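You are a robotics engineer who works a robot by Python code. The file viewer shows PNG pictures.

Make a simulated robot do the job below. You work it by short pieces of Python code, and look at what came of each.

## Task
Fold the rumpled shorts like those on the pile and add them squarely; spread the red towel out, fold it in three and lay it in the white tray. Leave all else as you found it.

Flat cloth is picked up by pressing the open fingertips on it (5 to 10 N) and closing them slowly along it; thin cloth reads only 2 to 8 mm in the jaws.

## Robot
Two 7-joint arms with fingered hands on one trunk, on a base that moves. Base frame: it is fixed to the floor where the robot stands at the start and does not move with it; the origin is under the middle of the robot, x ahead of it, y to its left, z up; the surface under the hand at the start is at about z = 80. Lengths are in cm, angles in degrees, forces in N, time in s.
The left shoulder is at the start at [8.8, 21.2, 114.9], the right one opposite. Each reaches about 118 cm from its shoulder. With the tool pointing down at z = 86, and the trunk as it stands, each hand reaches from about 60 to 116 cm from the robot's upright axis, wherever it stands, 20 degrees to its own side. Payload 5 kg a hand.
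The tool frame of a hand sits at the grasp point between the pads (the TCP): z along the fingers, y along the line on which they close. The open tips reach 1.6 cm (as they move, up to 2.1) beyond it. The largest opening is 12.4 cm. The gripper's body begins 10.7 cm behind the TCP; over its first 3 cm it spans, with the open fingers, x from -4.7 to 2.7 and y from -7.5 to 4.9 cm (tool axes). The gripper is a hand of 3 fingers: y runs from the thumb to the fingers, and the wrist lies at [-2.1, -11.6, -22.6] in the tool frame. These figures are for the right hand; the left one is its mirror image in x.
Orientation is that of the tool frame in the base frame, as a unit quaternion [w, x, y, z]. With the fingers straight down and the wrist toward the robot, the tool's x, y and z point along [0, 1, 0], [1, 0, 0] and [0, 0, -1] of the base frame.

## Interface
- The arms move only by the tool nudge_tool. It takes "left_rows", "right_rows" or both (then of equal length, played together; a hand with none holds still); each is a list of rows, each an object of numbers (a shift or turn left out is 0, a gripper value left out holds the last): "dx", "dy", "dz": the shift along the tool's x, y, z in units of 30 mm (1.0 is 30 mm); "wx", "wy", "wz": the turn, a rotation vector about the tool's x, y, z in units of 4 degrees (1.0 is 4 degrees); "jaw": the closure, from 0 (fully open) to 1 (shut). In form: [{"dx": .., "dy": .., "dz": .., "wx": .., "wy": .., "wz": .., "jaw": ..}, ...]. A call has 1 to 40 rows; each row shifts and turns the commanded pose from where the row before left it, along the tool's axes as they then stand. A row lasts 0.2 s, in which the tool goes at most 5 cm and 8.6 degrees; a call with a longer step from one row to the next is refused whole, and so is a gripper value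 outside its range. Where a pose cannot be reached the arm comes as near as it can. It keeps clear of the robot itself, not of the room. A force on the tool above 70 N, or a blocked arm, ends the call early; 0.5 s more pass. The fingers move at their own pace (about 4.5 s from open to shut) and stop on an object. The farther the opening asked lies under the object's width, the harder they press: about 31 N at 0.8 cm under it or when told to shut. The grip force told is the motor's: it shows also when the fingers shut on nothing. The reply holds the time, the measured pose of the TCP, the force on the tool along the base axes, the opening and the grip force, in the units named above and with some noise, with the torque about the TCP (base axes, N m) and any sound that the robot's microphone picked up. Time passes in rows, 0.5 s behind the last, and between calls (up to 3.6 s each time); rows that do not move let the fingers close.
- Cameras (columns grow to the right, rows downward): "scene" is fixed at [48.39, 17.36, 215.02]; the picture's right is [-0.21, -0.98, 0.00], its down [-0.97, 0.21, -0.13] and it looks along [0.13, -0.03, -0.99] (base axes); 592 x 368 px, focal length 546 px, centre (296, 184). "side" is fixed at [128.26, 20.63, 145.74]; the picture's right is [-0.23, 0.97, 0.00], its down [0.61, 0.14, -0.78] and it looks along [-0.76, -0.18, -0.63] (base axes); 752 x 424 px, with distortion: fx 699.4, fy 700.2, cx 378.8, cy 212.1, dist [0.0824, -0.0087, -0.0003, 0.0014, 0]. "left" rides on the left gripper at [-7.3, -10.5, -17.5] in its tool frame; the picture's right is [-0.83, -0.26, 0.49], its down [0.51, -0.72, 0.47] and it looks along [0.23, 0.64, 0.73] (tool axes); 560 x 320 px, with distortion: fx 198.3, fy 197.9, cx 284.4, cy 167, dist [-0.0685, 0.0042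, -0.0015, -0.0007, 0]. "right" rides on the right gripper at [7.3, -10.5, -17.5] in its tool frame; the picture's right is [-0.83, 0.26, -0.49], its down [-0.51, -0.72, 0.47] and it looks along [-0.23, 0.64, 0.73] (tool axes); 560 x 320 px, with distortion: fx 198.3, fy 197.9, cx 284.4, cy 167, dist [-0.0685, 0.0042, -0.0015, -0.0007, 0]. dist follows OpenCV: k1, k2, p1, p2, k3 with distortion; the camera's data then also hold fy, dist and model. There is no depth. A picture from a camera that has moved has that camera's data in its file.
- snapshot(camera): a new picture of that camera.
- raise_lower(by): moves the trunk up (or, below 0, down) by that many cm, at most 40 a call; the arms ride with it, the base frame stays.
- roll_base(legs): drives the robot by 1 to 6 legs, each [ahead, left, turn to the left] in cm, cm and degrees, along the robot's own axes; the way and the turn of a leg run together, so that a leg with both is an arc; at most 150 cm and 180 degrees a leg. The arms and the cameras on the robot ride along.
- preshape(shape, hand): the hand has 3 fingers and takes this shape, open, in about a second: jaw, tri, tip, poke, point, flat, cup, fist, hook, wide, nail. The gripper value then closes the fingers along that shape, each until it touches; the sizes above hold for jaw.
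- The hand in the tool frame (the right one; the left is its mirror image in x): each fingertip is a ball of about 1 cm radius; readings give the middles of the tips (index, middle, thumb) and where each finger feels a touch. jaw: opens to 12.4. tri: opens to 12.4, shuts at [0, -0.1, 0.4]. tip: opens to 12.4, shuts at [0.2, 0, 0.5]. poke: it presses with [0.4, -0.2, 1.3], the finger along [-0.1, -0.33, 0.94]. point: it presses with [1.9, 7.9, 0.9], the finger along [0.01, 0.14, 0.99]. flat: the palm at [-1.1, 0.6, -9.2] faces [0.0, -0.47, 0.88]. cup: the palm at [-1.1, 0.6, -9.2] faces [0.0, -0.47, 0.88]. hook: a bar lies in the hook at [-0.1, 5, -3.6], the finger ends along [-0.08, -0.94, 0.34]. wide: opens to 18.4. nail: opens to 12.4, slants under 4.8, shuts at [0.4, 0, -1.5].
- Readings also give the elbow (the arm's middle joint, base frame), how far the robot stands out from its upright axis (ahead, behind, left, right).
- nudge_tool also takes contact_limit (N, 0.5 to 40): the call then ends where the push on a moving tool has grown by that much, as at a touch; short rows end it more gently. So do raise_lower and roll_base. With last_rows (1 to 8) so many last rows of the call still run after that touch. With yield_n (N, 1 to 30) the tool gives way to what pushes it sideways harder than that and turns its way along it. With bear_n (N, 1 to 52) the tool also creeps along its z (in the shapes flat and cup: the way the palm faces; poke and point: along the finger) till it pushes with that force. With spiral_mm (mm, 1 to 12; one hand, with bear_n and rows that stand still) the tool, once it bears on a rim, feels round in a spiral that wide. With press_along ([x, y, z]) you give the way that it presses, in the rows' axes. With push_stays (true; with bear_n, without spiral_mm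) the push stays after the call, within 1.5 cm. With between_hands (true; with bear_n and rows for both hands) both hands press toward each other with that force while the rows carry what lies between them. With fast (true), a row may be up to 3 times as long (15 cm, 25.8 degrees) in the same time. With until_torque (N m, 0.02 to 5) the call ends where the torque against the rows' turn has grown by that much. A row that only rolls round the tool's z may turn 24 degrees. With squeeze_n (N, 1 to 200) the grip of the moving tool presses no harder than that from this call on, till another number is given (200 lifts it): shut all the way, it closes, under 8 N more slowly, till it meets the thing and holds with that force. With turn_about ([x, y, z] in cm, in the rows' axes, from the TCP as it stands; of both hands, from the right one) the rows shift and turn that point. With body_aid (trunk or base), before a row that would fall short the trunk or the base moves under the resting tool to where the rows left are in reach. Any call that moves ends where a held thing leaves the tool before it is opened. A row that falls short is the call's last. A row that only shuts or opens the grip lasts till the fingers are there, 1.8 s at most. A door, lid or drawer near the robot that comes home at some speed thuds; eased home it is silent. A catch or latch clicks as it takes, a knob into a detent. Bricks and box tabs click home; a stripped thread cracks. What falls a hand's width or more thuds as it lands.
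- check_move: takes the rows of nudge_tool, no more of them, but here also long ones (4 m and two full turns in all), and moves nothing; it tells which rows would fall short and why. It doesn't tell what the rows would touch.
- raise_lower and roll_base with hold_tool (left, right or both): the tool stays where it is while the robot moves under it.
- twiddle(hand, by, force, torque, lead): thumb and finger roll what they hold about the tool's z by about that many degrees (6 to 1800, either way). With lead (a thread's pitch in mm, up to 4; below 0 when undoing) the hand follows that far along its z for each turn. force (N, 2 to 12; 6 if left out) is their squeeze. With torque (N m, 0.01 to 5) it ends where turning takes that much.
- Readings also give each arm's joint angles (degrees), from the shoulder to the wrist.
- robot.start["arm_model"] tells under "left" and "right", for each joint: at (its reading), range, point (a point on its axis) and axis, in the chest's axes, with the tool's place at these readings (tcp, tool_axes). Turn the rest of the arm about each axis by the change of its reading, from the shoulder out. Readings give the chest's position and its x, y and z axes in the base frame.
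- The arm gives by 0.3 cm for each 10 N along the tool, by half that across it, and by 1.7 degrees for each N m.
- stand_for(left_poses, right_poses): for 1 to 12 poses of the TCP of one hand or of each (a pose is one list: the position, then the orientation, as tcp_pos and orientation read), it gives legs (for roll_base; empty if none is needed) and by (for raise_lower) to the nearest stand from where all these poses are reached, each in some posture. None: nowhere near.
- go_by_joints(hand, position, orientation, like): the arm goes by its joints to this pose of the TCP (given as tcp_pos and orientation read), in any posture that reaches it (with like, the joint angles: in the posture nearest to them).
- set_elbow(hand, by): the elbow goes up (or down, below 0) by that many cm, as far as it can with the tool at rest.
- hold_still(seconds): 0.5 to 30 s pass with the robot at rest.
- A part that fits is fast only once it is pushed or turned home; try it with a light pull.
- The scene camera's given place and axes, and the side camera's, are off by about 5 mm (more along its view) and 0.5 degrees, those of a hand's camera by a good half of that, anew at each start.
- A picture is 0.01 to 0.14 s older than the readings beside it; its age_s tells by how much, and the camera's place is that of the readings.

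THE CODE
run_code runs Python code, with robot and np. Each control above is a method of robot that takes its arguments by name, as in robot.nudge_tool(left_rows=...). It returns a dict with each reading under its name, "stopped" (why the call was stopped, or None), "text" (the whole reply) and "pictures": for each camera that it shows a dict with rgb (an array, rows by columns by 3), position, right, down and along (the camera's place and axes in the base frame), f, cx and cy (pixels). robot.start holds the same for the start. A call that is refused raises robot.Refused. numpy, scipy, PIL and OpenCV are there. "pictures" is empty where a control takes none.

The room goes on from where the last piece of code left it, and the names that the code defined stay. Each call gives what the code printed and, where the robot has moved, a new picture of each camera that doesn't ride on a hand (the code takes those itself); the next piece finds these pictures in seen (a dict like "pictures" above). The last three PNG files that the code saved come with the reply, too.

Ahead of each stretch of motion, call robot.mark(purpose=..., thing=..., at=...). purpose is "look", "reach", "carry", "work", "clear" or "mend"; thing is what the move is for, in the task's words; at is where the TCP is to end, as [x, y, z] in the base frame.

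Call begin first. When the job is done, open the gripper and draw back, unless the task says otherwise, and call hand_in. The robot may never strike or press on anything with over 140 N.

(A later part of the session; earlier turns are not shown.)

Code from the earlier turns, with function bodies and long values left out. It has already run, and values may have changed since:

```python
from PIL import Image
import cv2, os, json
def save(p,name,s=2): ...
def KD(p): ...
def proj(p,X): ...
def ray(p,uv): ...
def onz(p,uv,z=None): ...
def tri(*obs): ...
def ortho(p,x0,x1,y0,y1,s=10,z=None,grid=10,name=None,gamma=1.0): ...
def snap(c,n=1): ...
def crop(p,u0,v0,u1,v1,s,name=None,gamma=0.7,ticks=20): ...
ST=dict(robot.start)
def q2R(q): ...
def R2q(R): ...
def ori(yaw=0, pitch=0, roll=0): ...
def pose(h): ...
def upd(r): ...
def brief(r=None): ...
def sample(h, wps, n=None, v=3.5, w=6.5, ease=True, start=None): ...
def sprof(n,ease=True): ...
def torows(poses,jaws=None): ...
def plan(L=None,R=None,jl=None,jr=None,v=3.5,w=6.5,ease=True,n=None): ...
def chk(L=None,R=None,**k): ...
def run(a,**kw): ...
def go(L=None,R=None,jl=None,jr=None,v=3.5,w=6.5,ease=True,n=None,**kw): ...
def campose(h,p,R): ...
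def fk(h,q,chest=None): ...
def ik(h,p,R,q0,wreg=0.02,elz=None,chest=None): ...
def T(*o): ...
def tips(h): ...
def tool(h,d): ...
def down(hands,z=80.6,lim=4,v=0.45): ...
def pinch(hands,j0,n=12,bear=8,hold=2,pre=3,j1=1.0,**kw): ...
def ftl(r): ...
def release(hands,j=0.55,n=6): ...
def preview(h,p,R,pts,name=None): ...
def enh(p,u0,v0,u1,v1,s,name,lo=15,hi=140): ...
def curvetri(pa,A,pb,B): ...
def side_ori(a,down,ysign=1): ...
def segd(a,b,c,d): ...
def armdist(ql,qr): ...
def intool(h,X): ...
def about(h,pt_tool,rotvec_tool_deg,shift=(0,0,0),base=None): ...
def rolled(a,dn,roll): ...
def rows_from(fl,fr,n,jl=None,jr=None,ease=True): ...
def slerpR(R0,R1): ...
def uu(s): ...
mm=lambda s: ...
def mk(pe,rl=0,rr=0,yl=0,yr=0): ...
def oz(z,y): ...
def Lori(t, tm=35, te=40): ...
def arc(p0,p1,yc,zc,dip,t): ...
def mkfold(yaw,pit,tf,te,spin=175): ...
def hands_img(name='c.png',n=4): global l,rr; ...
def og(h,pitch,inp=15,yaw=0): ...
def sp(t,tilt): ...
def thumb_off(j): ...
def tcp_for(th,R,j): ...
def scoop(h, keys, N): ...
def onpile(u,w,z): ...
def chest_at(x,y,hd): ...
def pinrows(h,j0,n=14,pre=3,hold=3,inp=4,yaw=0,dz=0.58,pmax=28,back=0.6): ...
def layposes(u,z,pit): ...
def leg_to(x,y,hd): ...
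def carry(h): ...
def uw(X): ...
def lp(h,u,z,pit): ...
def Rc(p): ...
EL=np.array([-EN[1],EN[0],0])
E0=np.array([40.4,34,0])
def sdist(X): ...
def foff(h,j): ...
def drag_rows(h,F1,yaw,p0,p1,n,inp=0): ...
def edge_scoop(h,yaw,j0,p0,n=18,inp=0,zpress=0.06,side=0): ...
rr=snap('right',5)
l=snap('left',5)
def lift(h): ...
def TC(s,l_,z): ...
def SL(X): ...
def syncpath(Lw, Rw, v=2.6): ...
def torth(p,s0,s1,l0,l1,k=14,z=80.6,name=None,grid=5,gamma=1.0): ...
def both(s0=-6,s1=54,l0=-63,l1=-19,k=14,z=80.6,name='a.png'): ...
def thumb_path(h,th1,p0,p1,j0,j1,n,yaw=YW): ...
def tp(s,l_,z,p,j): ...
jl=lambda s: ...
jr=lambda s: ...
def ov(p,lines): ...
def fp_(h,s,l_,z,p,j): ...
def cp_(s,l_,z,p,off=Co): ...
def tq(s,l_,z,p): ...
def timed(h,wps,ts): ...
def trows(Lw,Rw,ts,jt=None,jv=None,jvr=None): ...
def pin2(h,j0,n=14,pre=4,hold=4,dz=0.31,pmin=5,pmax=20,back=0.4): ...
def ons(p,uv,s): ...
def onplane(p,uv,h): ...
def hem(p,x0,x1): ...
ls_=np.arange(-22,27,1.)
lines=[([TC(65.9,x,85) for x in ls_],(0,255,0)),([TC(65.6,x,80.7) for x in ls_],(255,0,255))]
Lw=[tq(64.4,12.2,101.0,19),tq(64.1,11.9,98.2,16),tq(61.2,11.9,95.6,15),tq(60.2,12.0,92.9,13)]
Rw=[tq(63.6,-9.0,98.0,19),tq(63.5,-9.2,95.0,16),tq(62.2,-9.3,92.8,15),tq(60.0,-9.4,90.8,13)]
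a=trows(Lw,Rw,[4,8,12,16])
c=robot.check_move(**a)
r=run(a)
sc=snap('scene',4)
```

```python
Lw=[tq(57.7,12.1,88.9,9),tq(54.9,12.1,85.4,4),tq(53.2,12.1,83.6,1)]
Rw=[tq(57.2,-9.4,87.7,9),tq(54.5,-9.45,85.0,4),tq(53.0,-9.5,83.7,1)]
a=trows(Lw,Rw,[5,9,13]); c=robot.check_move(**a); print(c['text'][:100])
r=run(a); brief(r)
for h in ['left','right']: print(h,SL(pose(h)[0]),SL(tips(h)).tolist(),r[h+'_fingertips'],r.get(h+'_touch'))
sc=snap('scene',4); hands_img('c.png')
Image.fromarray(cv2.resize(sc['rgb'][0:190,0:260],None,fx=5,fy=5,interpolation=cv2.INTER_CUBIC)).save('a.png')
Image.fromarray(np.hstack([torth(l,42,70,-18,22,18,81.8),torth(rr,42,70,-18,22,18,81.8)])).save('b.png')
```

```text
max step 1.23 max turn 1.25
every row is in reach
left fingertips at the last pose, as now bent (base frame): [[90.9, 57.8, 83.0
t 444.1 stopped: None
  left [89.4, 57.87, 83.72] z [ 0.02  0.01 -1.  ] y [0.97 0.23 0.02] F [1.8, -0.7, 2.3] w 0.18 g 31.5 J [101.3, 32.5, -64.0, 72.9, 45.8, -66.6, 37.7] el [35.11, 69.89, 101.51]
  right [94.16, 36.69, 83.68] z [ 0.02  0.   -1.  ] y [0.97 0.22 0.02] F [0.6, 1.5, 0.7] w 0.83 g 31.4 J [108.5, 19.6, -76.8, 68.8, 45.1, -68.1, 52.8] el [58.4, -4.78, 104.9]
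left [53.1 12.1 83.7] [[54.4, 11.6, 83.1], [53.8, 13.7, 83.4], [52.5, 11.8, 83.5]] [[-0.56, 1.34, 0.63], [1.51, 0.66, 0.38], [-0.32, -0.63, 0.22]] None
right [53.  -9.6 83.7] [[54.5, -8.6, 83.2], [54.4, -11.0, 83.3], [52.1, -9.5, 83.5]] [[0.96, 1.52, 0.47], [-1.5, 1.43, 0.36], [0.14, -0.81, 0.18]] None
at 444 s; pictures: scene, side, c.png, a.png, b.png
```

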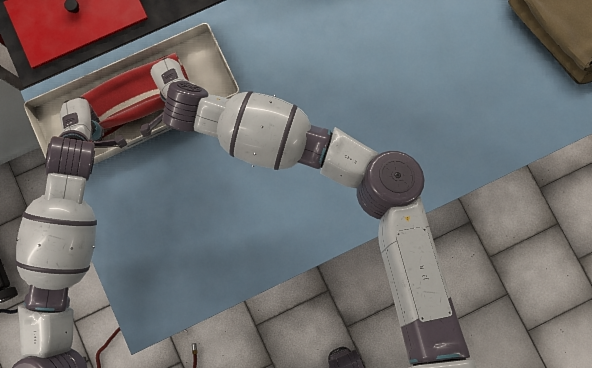

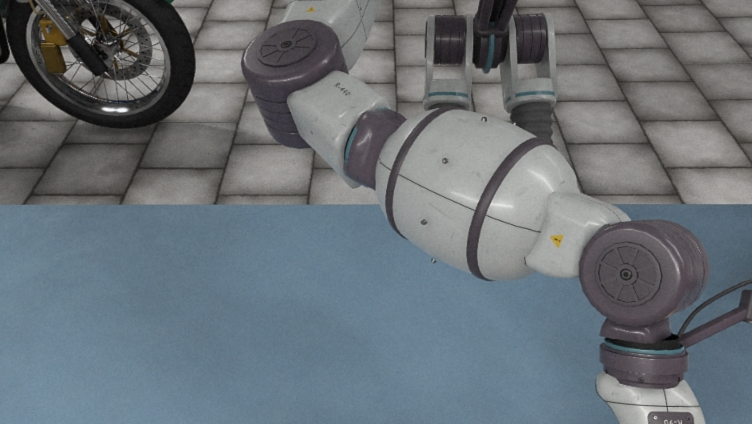

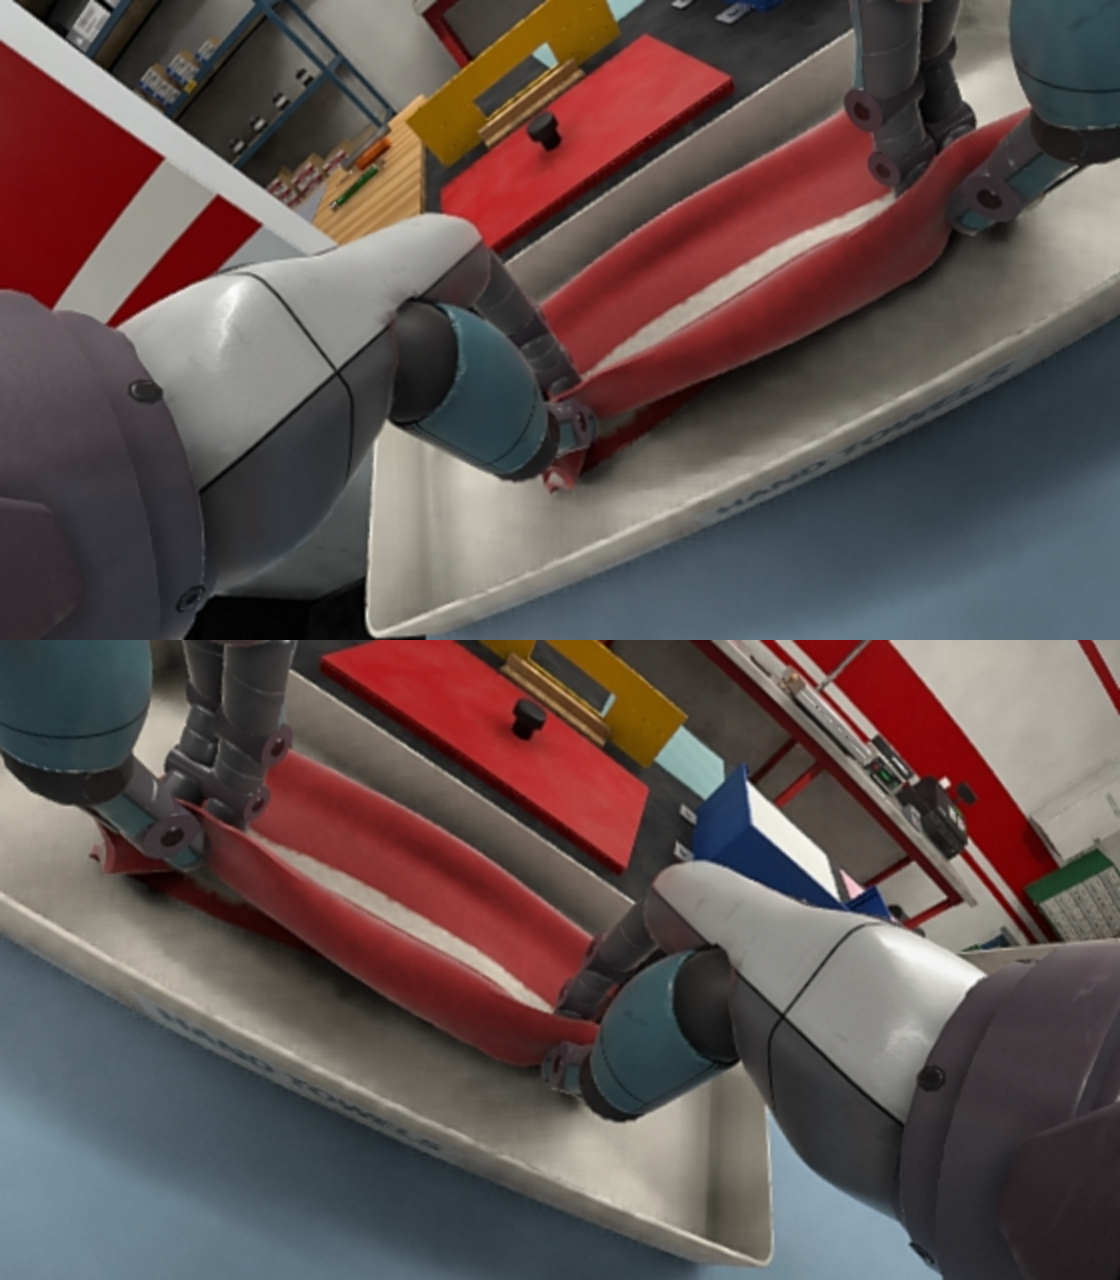

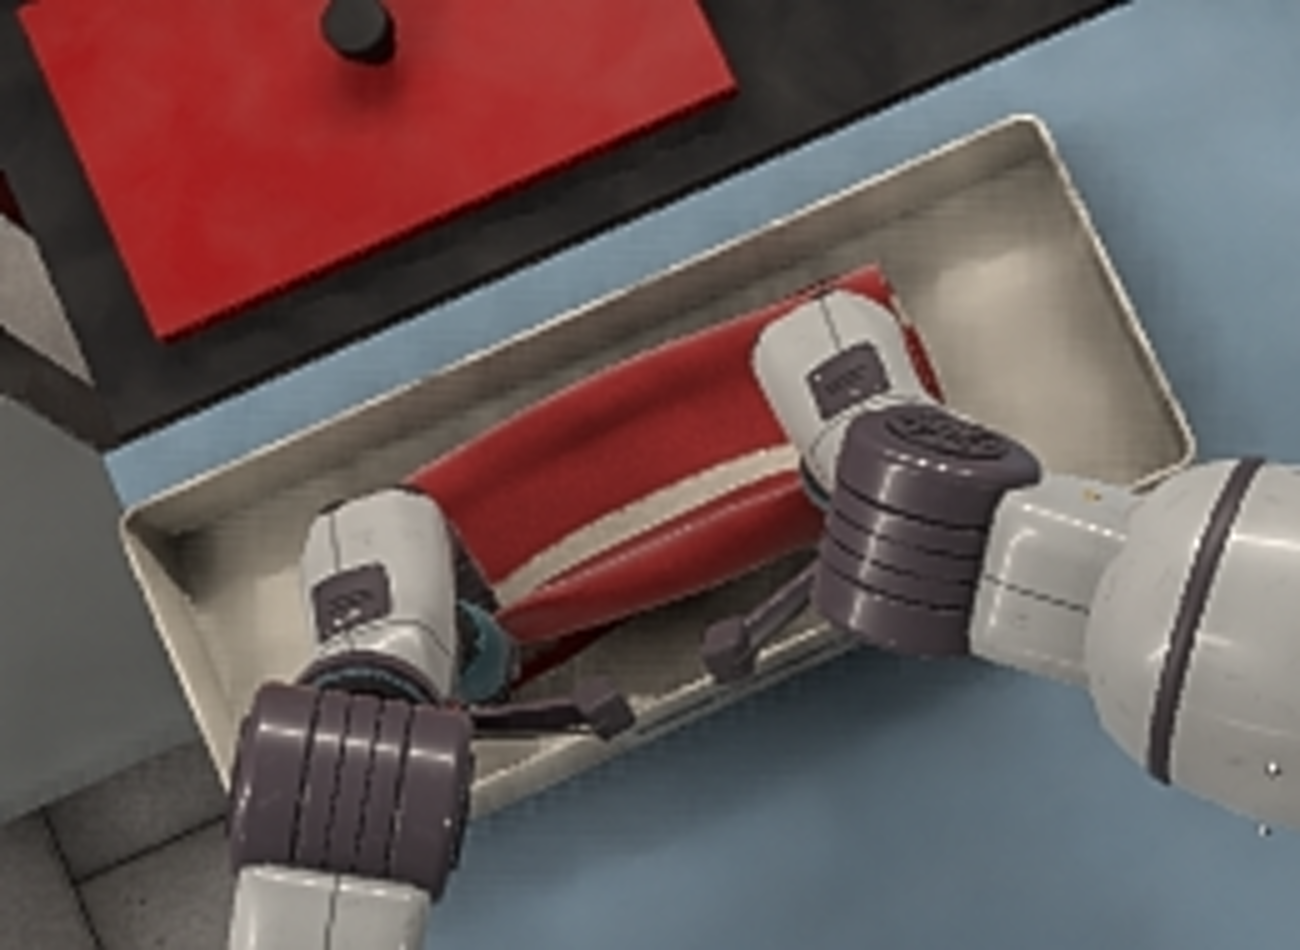

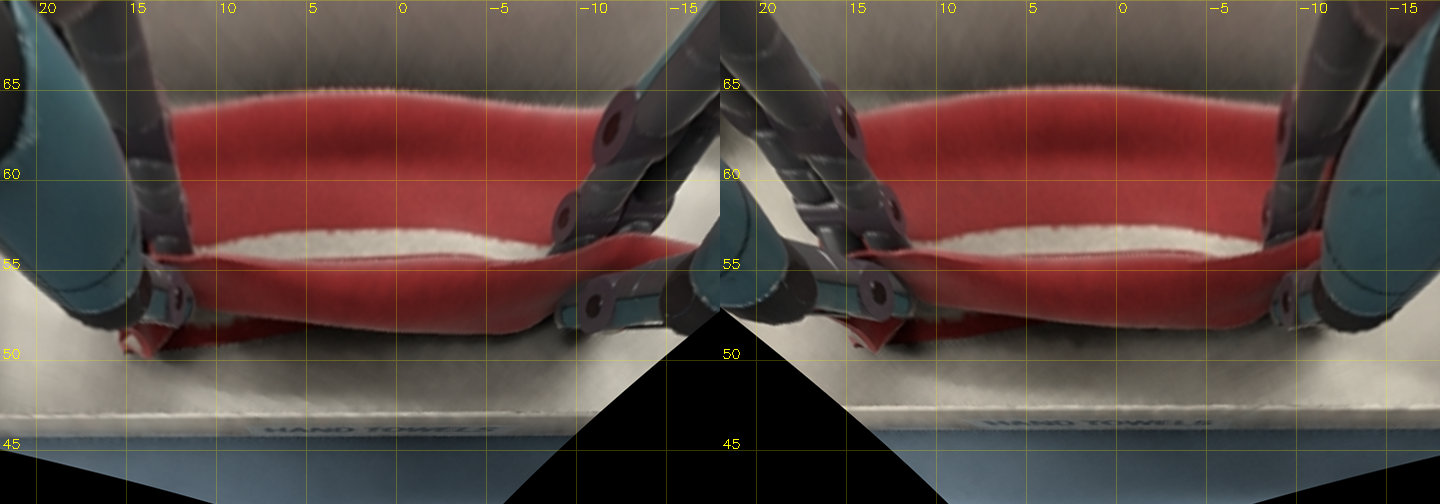

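```python
Lw=[tq(52.4,12.1,84.0,0),tq(52.0,12.1,85.4,0),tq(51.3,12.1,89,2),tq(49,12.1,95,8)]
Rw=[tq(52.3,-9.6,84.0,0),tq(51.9,-9.6,85.4,0),tq(51.3,-9.7,89,2),tq(49,-9.8,95,8)]
a=trows(Lw,Rw,[8,12,16,21],[0,1,8,12,21],[.95,.9,.62,.55,.5]); c=robot.check_move(**a); print(c['text'][:100])
robot.mark(purpose='clear',thing='red towel in the white tray',at=list(map(float,Rw[-1][0].round(1))))
r=run(a); brief(r)
for h in ['left','right']: print(h,SL(pose(h)[0]),SL(tips(h)).tolist(),r[h+'_fingertips'],r.get(h+'_touch'))
sc=snap('scene',4); hands_img('c.png')
Image.fromarray(cv2.resize(sc['rgb'][0:190,0:260],None,fx=5,fy=5,interpolation=cv2.INTER_CUBIC)).save('a.png')
Image.fromarray(np.hstack([torth(l,42,70,-18,22,18,81.8),torth(rr,42,70,-18,22,18,81.8)])).save('b.png')
```

```text
max step 1.47 max turn 1.2
every row is in reach
left fingertips at the last pose, as now bent (base frame): [[86.9, 56.8, 94.5
t 448.8 stopped: None
  left [85.38, 56.9, 94.94] z [ 0.14  0.03 -0.99] y [0.96 0.23 0.14] F [0.9, -0.4, -0.6] w 6.1 g 0.1 J [104.5, 39.4, -61.7, 88.4, 44.5, -71.9, 44.0] el [31.9, 74.2, 104.69]
  right [90.33, 35.54, 95.06] z [ 0.13  0.03 -0.99] y [0.97 0.22 0.14] F [0.5, 0.3, 0.5] w 6.1 g 0.1 J [112.6, 25.6, -74.1, 84.7, 41.8, -75.7, 58.9] el [58.6, -9.7, 108.4]
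left [49.  12.1 94.9] [[53.1, 11.3, 95.0], [53.1, 13.7, 95.0], [44.8, 12.2, 93.9]] [[-0.84, 4.1, 0.49], [1.61, 4.06, 0.55], [0.06, -4.24, 0.41]] None
right [49.  -9.8 95.1] [[53.0, -9.1, 95.1], [53.0, -11.4, 95.1], [45.0, -9.7, 94.1]] [[0.79, 4.01, 0.48], [-1.6, 3.98, 0.53], [0.03, -4.16, 0.43]] None
at 449 s; pictures: scene, side, c.png, a.png, b.png
```

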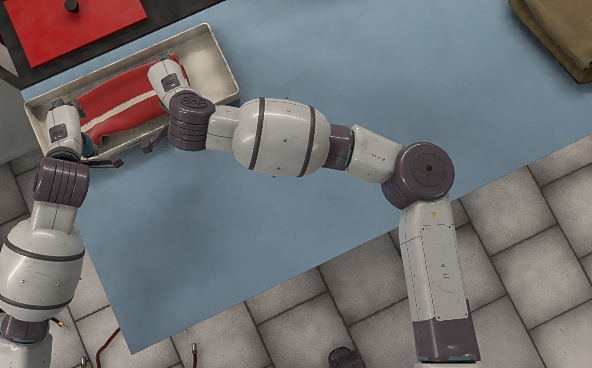

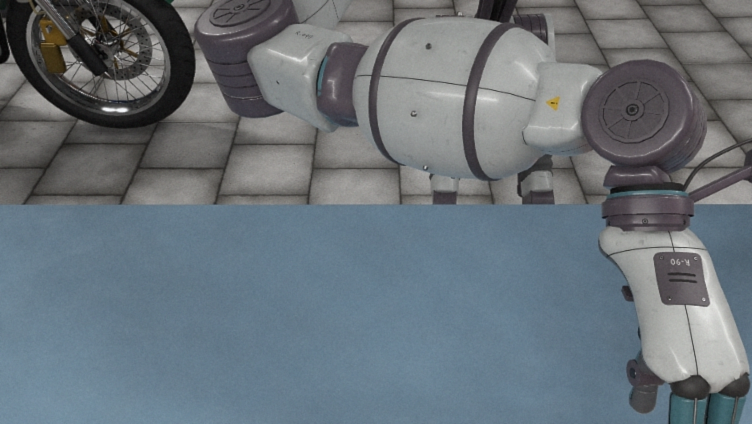

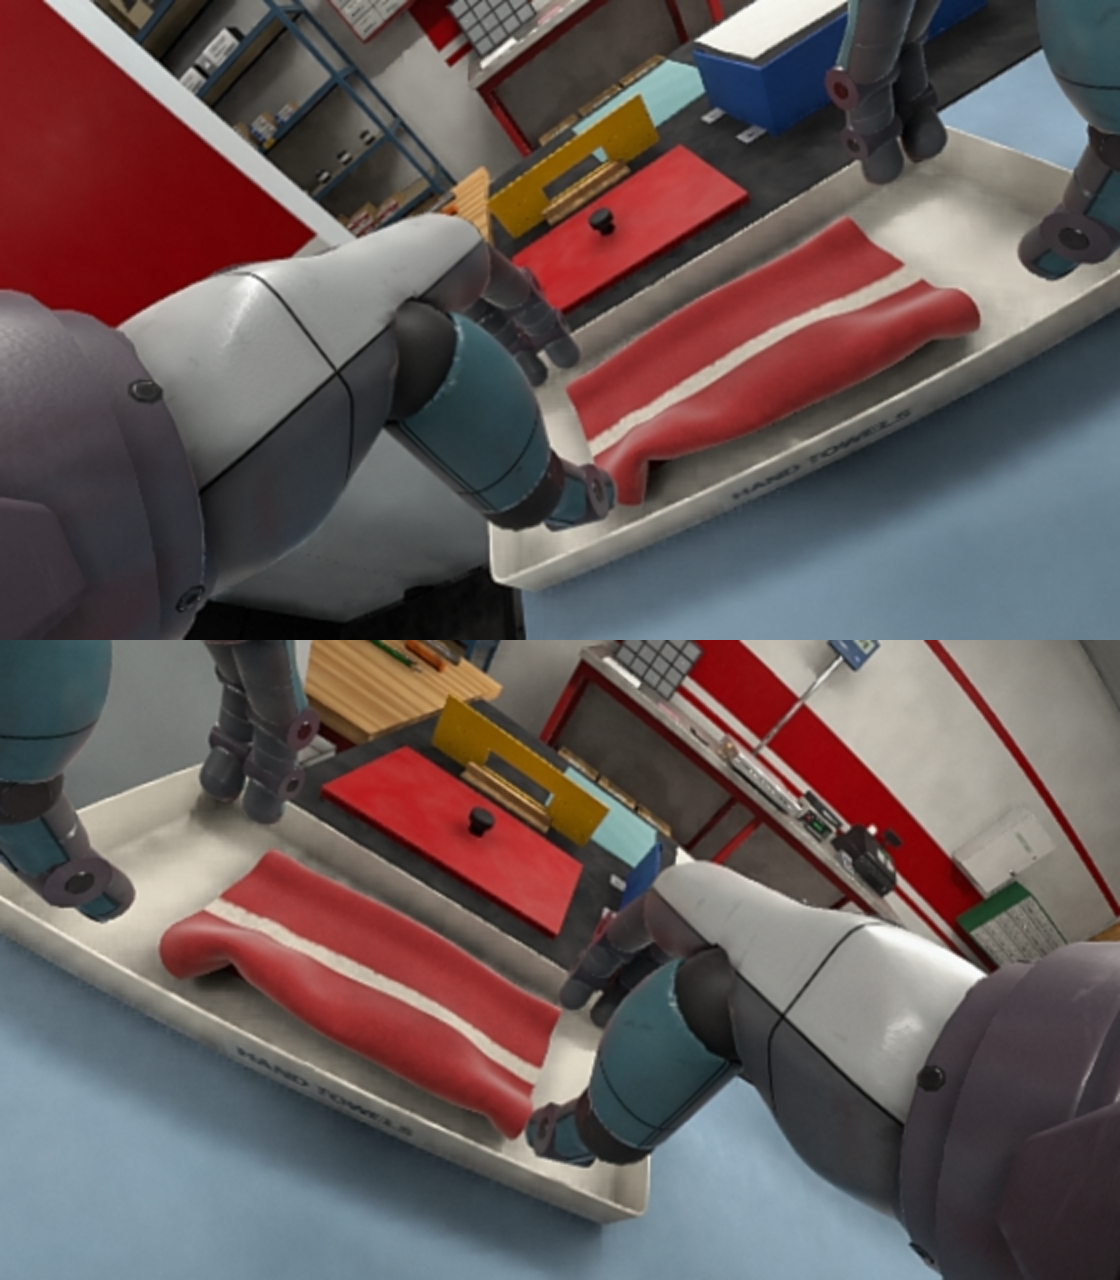

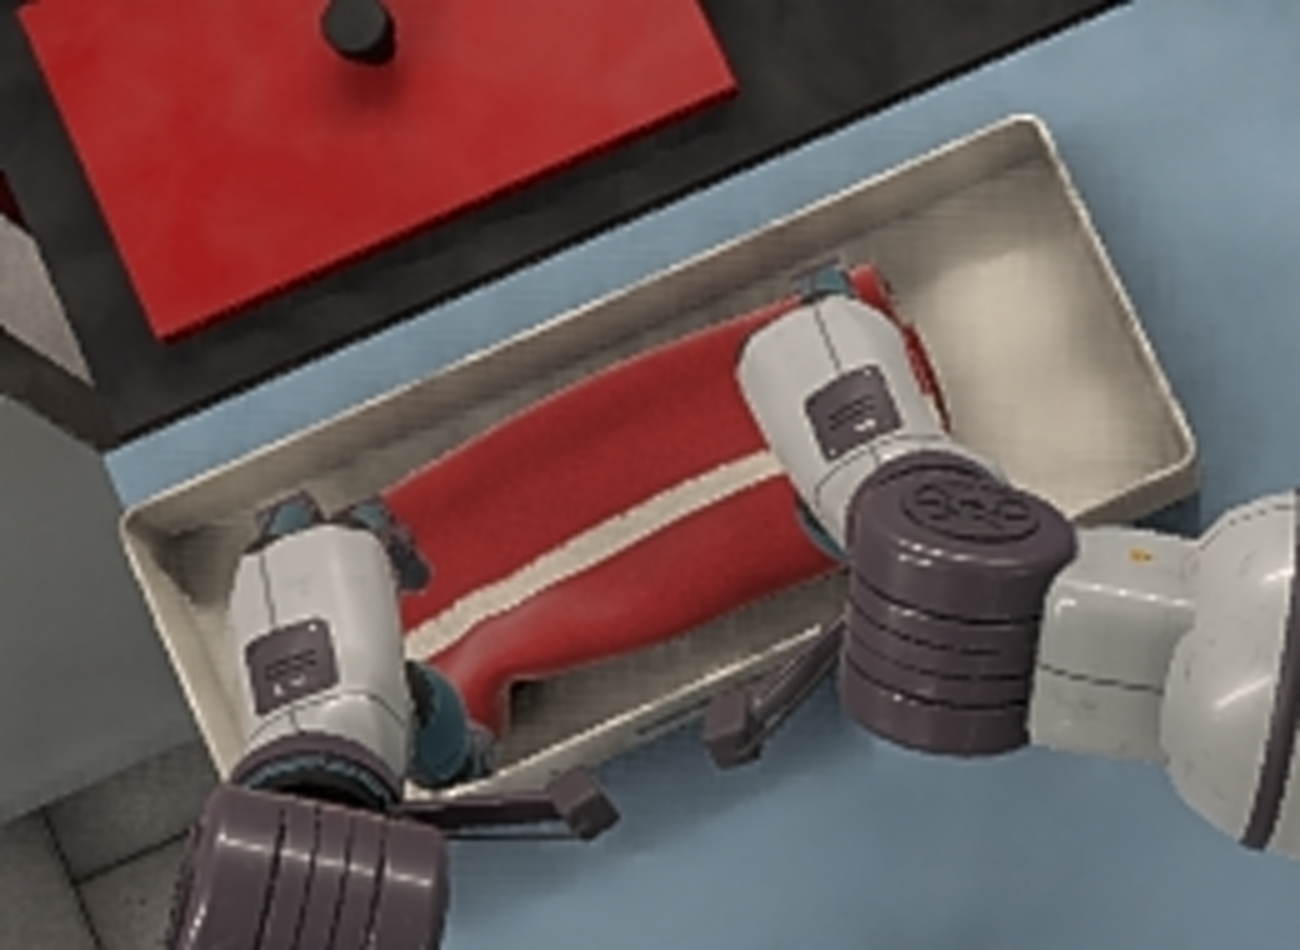

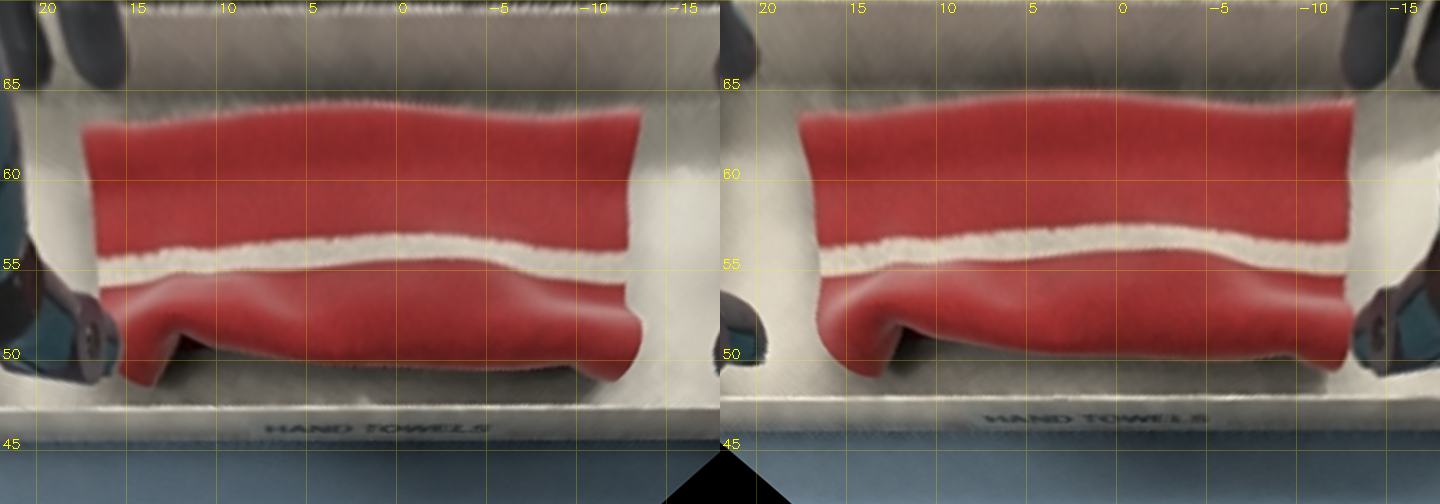

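```python
l=snap('left',8); rr=snap('right',8)
A=cv2.resize(l['rgb'][95:270,270:510],None,fx=5,fy=5,interpolation=cv2.INTER_CUBIC); B=cv2.resize(rr['rgb'][90:265,60:300],None,fx=5,fy=5,interpolation=cv2.INTER_CUBIC)
g=lambda im:(255*(im/255.)**0.7).astype(np.uint8)
Image.fromarray(g(A)).save('a.png'); Image.fromarray(g(B)).save('b.png')
for nm,a_,b_ in [('far L',(283.5,193),(135,106)),('far R',(424.5,109),(279.5,185)),('stripe L',(293,224),(106,132)),('stripe R',(455,136),(266,220)),('kink',(324,230),(116,162)),('near L',(318,252),(90,169)),('near R',(488,164),(257,249))]:
    X,e=T((l,a_),(rr,b_)); print(nm,SL(X),e)
```

```text
far L [62.4 16.9 82.4] [0.12 0.12]
far R [ 61.3 -12.1  84.4] [0.29 0.29]
stripe L [57.1 18.1 78.9] [0.14 0.14]
stripe R [ 54.9 -12.4  82.1] [0.04 0.04]
kink [52.2 12.2 80.6] [0.2 0.2]
near L [50.5 15.3 77.9] [0.29 0.29]
near R [ 49.6 -12.7  81. ] [0.34 0.34]
at 449 s; pictures: a.png, b.png
```

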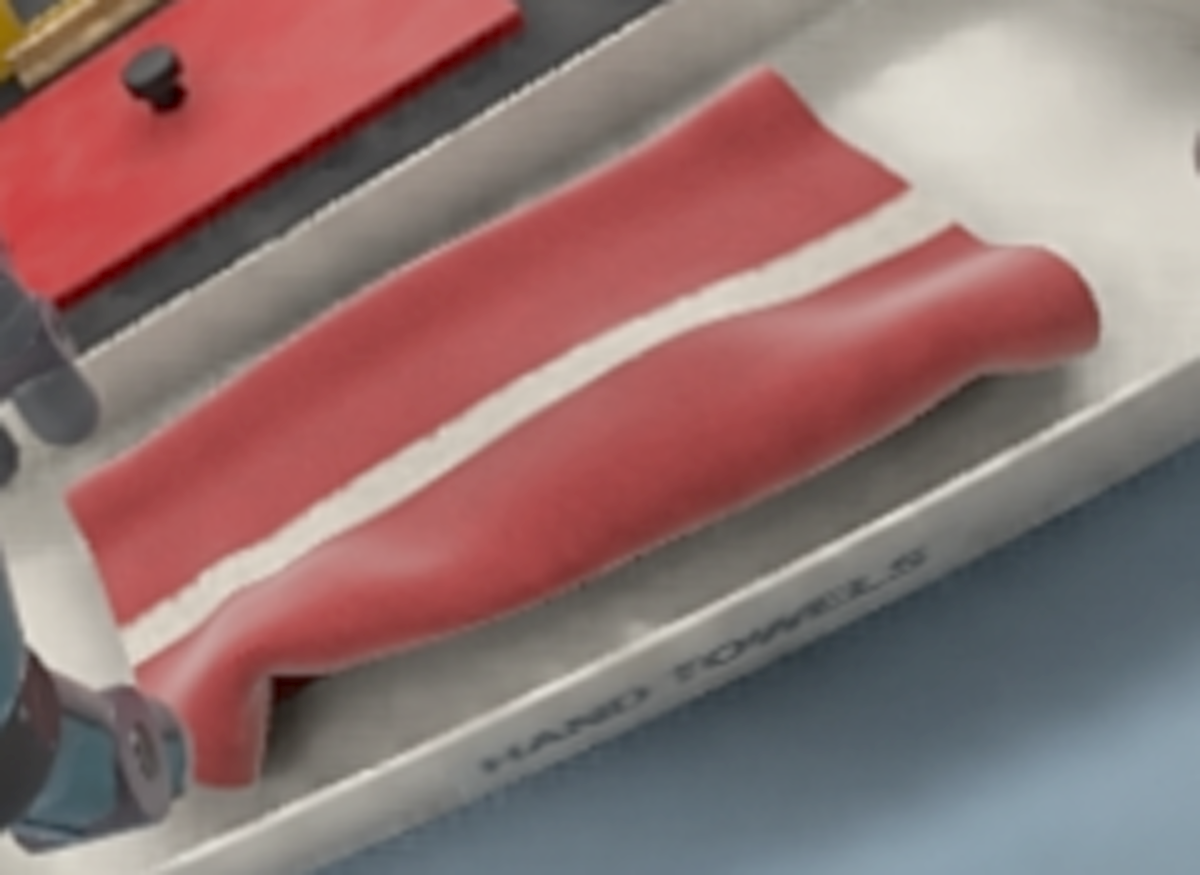

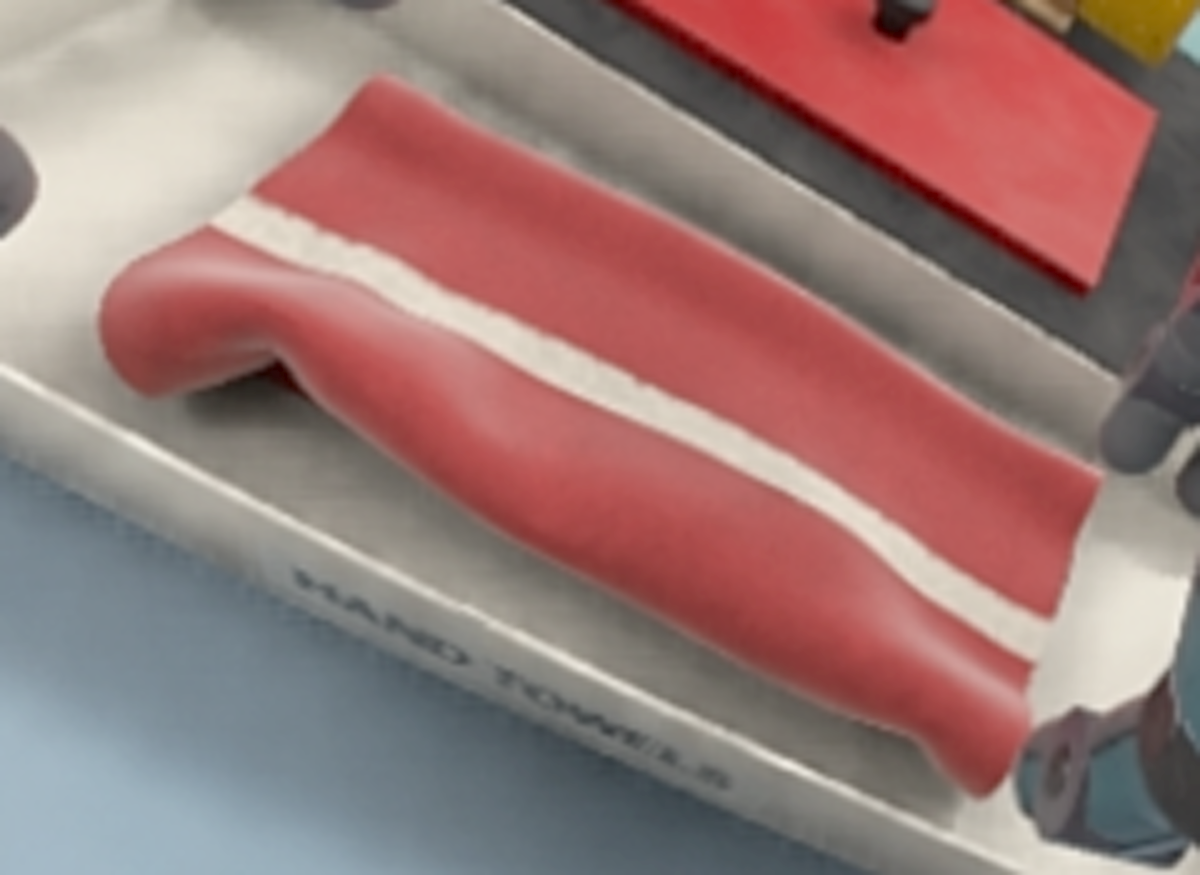

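```python
def onl(p,uv,lv):
    o=np.array(p['position']); X=onz(p,uv,60); a0=(o[:2]-np.array(E0[:2]))@np.array(EL[:2]); a1=(X[:2]-np.array(E0[:2]))@np.array(EL[:2]); return SL(o+(X-o)*(lv-a0)/(a1-a0))
cl=lambda u,v:(270+(u+.5)/5-.5,95+(v+.5)/5-.5); cr=lambda u,v:(60+(u+.5)/5-.5,90+(v+.5)/5-.5)
print([onl(l,cl(*x),-12.5).tolist() for x in [(770,68),(830,130),(908,186),(955,225),(990,248),(1040,247),(1085,285),(1100,325),(1085,352)]])
print([onl(rr,cr(*x),16.2).tolist() for x in [(385,75),(320,140),(253,193),(205,228),(130,262),(100,320),(115,372),(150,397)]])
print('kink',SL(T((l,cl(272,676)),(rr,cr(280,345)))[0]),SL(T((rr,cr(280,345)),(sc,(512/5-.4,682/5-.4)))[0]),SL(T((l,cl(272,676)),(sc,(512/5-.4,682/5-.4)))[0]))
print('R dent',SL(T((l,cl(985,376)),(rr,cr(918,738)))[0]))
print(SL(np.array(l['position'])),SL(np.array(rr['position'])))
torth(sc,42,70,-18,22,26,82.5,name='a.png',gamma=0.8)
```

```text
[[61.9, -12.5, 83.5], [59.1, -12.5, 82.4], [55.8, -12.5, 82.3], [54.0, -12.5, 82.0], [52.7, -12.5, 82.1], [51.2, -12.5, 83.5], [49.8, -12.5, 83.2], [49.1, -12.5, 82.2], [49.3, -12.5, 80.7]]
[[61.8, 16.2, 83.6], [58.9, 16.2, 82.5], [56.1, 16.2, 82.1], [54.3, 16.2, 81.9], [51.8, 16.2, 82.6], [50.6, 16.2, 81.1], [50.7, 16.2, 78.6], [51.5, 16.2, 76.3]]
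kink [51.5 11.7 82.3] [52.3 13.1 80.6] [50.9 12.3 82.8]
R dent [49.7 -9.5 82.2]
[ 36.    4.8 110.8] [ 36.2  -2.5 111. ]
at 449 s; pictures: a.png
```

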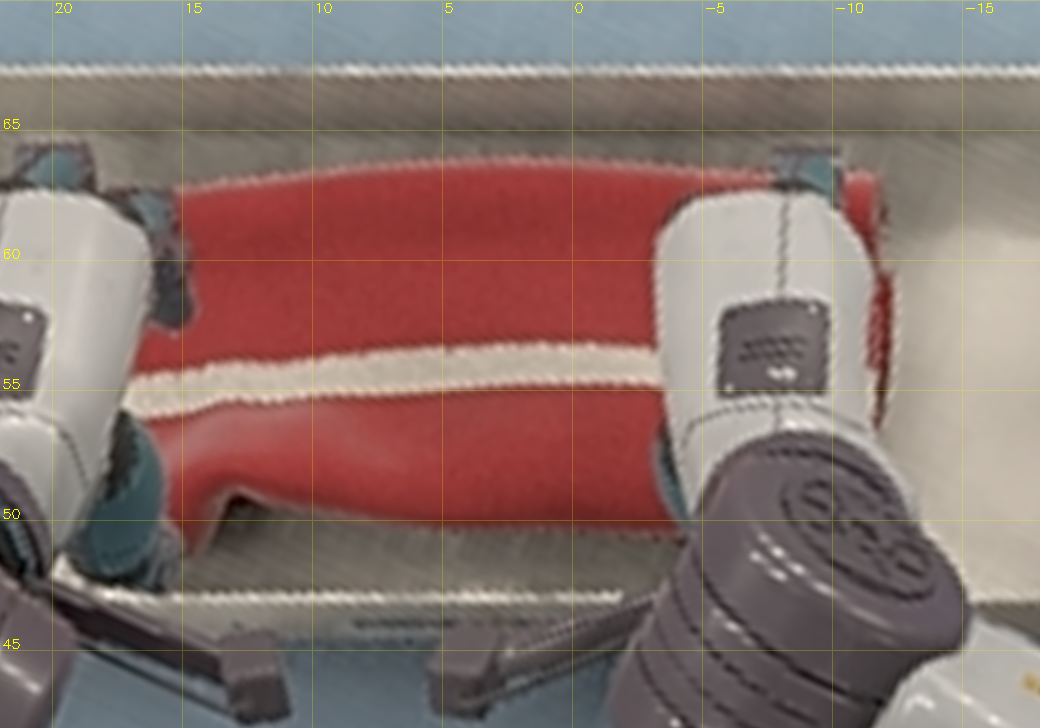

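```python
Lw=[fp_('left',54.2,11.6,89,-1,.2),fp_('left',53.6,11.6,85.3,-3,.2),fp_('left',52.2,11.6,83.5,-3,.2),fp_('left',50.3,11.7,82.6,-3,.2),fp_('left',49.9,11.7,85.2,-3,.2),fp_('left',49.0,11.9,95,4,.2)]
Rw=[tq(44,-11,98.5,12),tq(40,-12,101,15),tq(37.5,-12.6,102.3,17),tq(35.6,-13,103.2,18),tq(35,-13.2,103.6,18),tq(34.8,-13.3,103.7,18)]
a=trows(Lw,Rw,[6,10,13,17,20,26],[0,6,26],[.42,.2,.2],[.45,.2,.2]); c=robot.check_move(**a); print(c['text'][:100])
robot.mark(purpose='work',thing='red towel (smooth the near fold)',at=list(map(float,Lw[3][0].round(1))))
r=run(a); brief(r)
for h in ['left','right']: print(h,SL(pose(h)[0]),SL(tips(h)).tolist())
sc=snap('scene',4); hands_img('c.png')
torth(sc,42,70,-24,28,22,82.5,name='a.png',gamma=0.8)
Image.fromarray(np.hstack([torth(l,42,70,-18,22,18,81.8),torth(rr,42,70,-18,22,18,81.8)])).save('b.png')
```

```text
max step 1.88 max turn 1.5
every row is in reach
left fingertips at the last pose, as now bent (base frame): [[83.9, 55.1, 94.8
t 454.5 stopped: None
  left [79.76, 55.06, 95.07] z [ 0.07  0.02 -1.  ] y [0.97 0.23 0.07] F [0.8, -0.2, 0.1] w 10.01 g 0.1 J [103.9, 42.6, -61.5, 96.6, 47.5, -78.4, 47.1] el [29.8, 75.9, 105.0]
  right [77.37, 28.98, 103.56] z [ 0.31  0.07 -0.95] y [0.92 0.22 0.31] F [0.1, 0.8, 0.0] w 10.06 g 0.1 J [114.6, 38.3, -72.6, 115.3, 36.4, -87.1, 70.4] el [56.3, -19.91, 110.89]
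left [43.1 11.6 95.1] [[49.1, 10.7, 95.0], [49.1, 13.1, 95.0], [37.0, 11.6, 94.2]]
right [ 34.9 -13.3 103.6] [[40.7, -12.3, 104.9], [40.6, -14.8, 105.0], [29.2, -13.3, 101.3]]
at 454 s; pictures: scene, side, c.png, a.png, b.png
```

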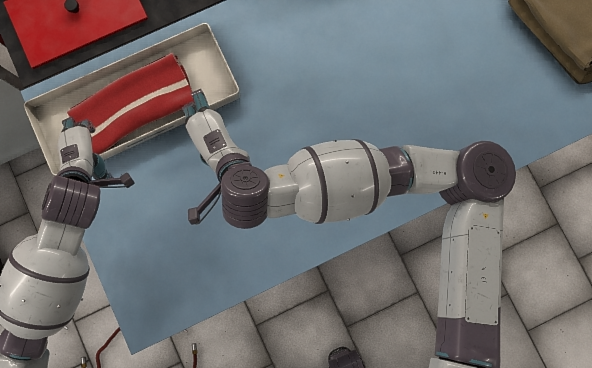

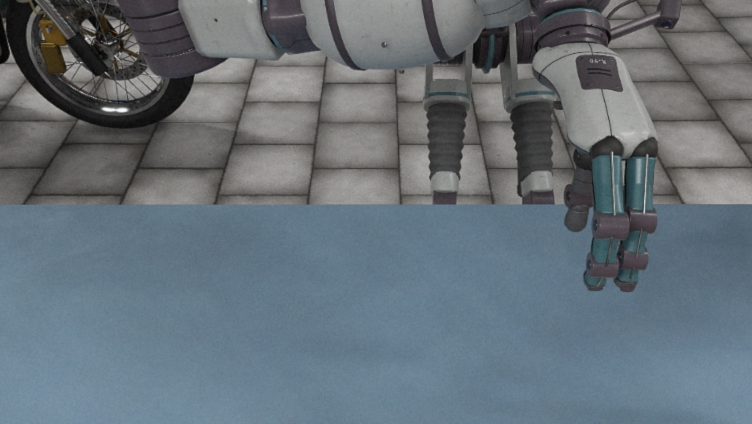

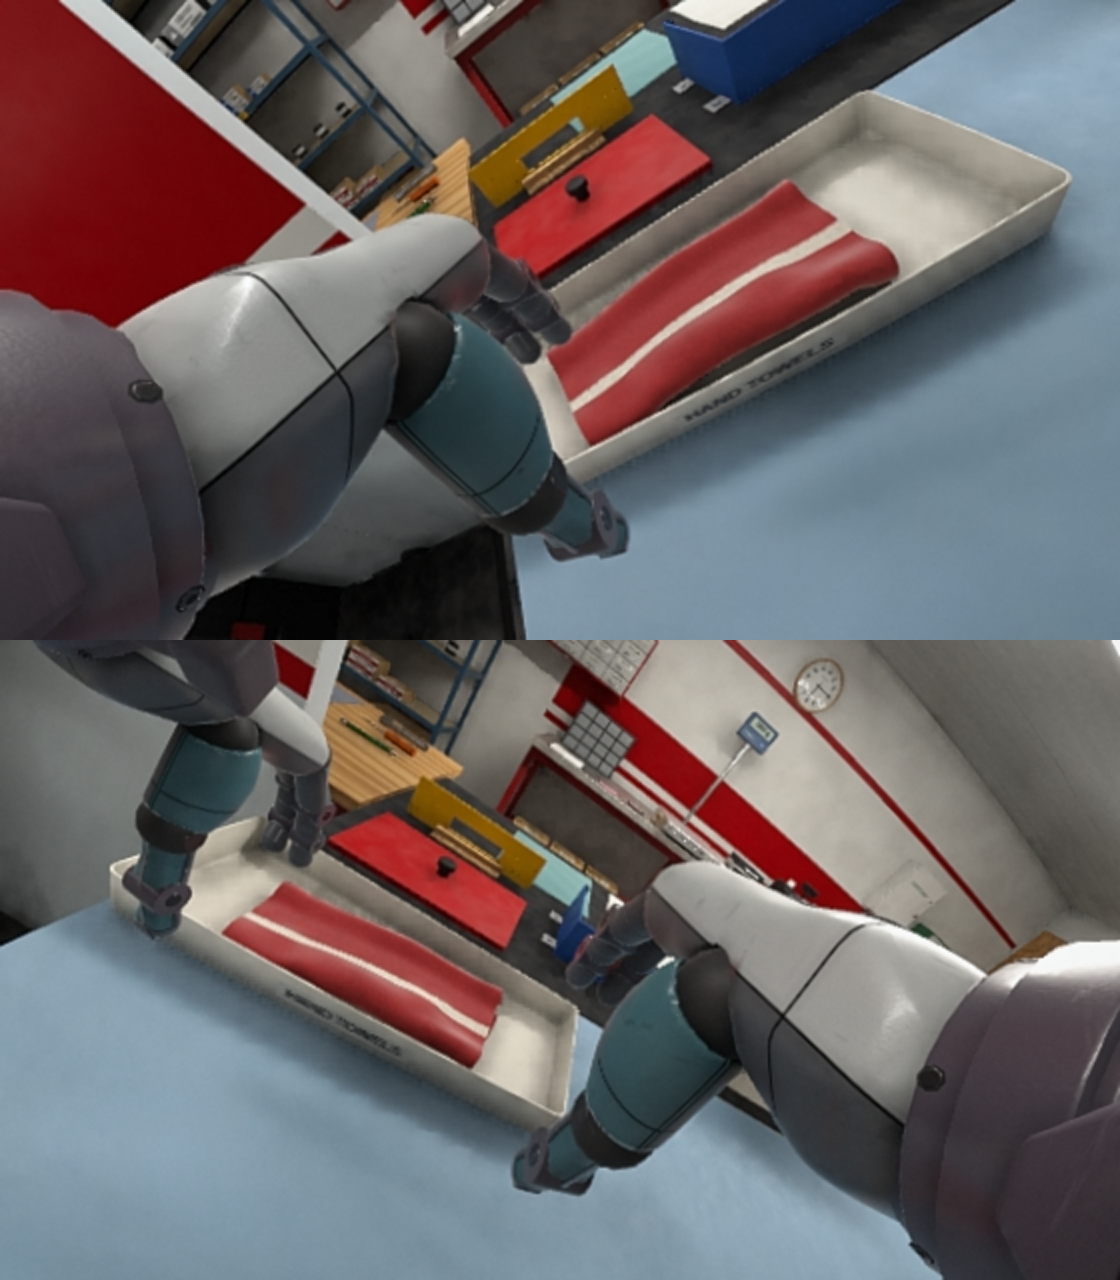

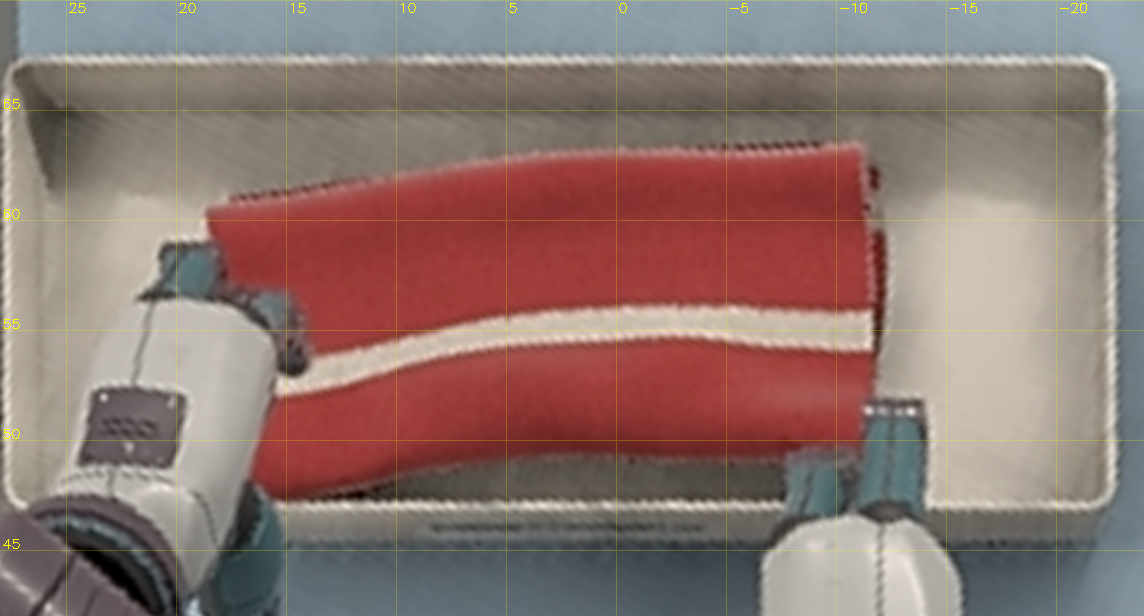

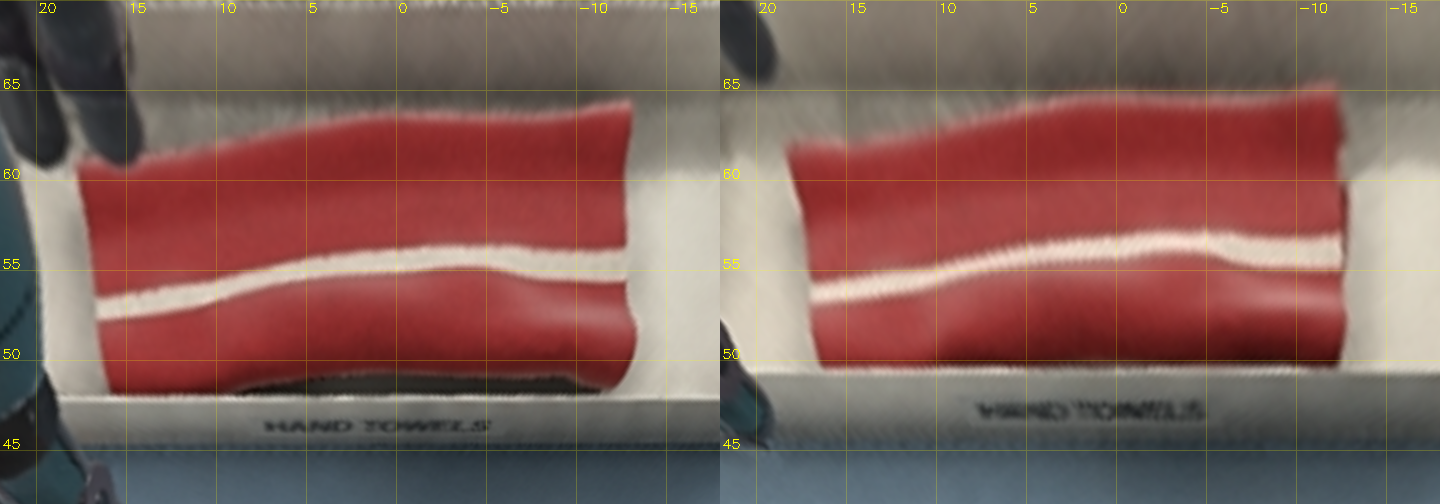

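```python
Lw=[fp_('left',53.5,13.5,92,0,.55),fp_('left',55.2,14.3,87,-4,.78),fp_('left',55.3,14.3,82.7,-5,.8)]
Rw=[fp_('right',53.5,-7.5,95,5,.55),fp_('right',58.3,-5.6,87.5,-2,.82),fp_('right',58.8,-5.5,82.9,-3,.84)]
a=trows(Lw,Rw,[8,13,18],[0,1,14,18],[.2,.3,.8,.8],[.2,.3,.84,.84]); c=robot.check_move(**a); print(c['text'][:400])
if 'every row' in c['text']:
    robot.mark(purpose='mend',thing='red towel (square and smooth it in the tray)',at=list(map(float,Rw[-1][0].round(1))))
    r=run(a); brief(r)
    for h in ['left','right']: print(h,SL(pose(h)[0]),SL(tips(h)).tolist())
    hands_img('c.png')
```

```text
max step 2.52 max turn 1.65
every row is in reach
left fingertips at the last pose, as now bent (base frame): [[94.9, 60.0, 82.3], [94.4, 62.4, 82.3], [83.1, 58.2, 83.5]]
right fingertips at the last pose, as now bent (base frame): [[102.4, 44.1, 82.8], [103.0, 41.7, 82.8], [90.9, 40.5, 83.5]]
t 458.6 stopped: None
  left [89.03, 59.67, 83.5] z [-0.08 -0.02 -1.  ] y [ 0.97  0.22 -0.08] F [0.8, 0.5, 2.3] w 2.38 g 0.0 J [103.6, 31.5, -64.8, 67.0, 52.3, -69.1, 32.3] el [36.22, 69.41, 102.89]
  right [96.89, 41.86, 83.68] z [-0.05 -0.01 -1.  ] y [ 0.97  0.23 -0.05] F [0.0, 0.1, 0.6] w 2.14 g 0.0 J [110.3, 9.0, -74.6, 50.9, 49.1, -66.9, 44.5] el [58.21, 4.1, 106.1]
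left [53.2 14.  83.5] [[55.3, 13.1, 82.8], [55.4, 15.6, 82.8], [51.0, 14.0, 83.3]]
right [56.8 -5.1 83.7] [[58.6, -4.3, 83.1], [58.8, -6.8, 83.1], [54.8, -5.1, 83.5]]
at 459 s; pictures: scene, side, c.png
```

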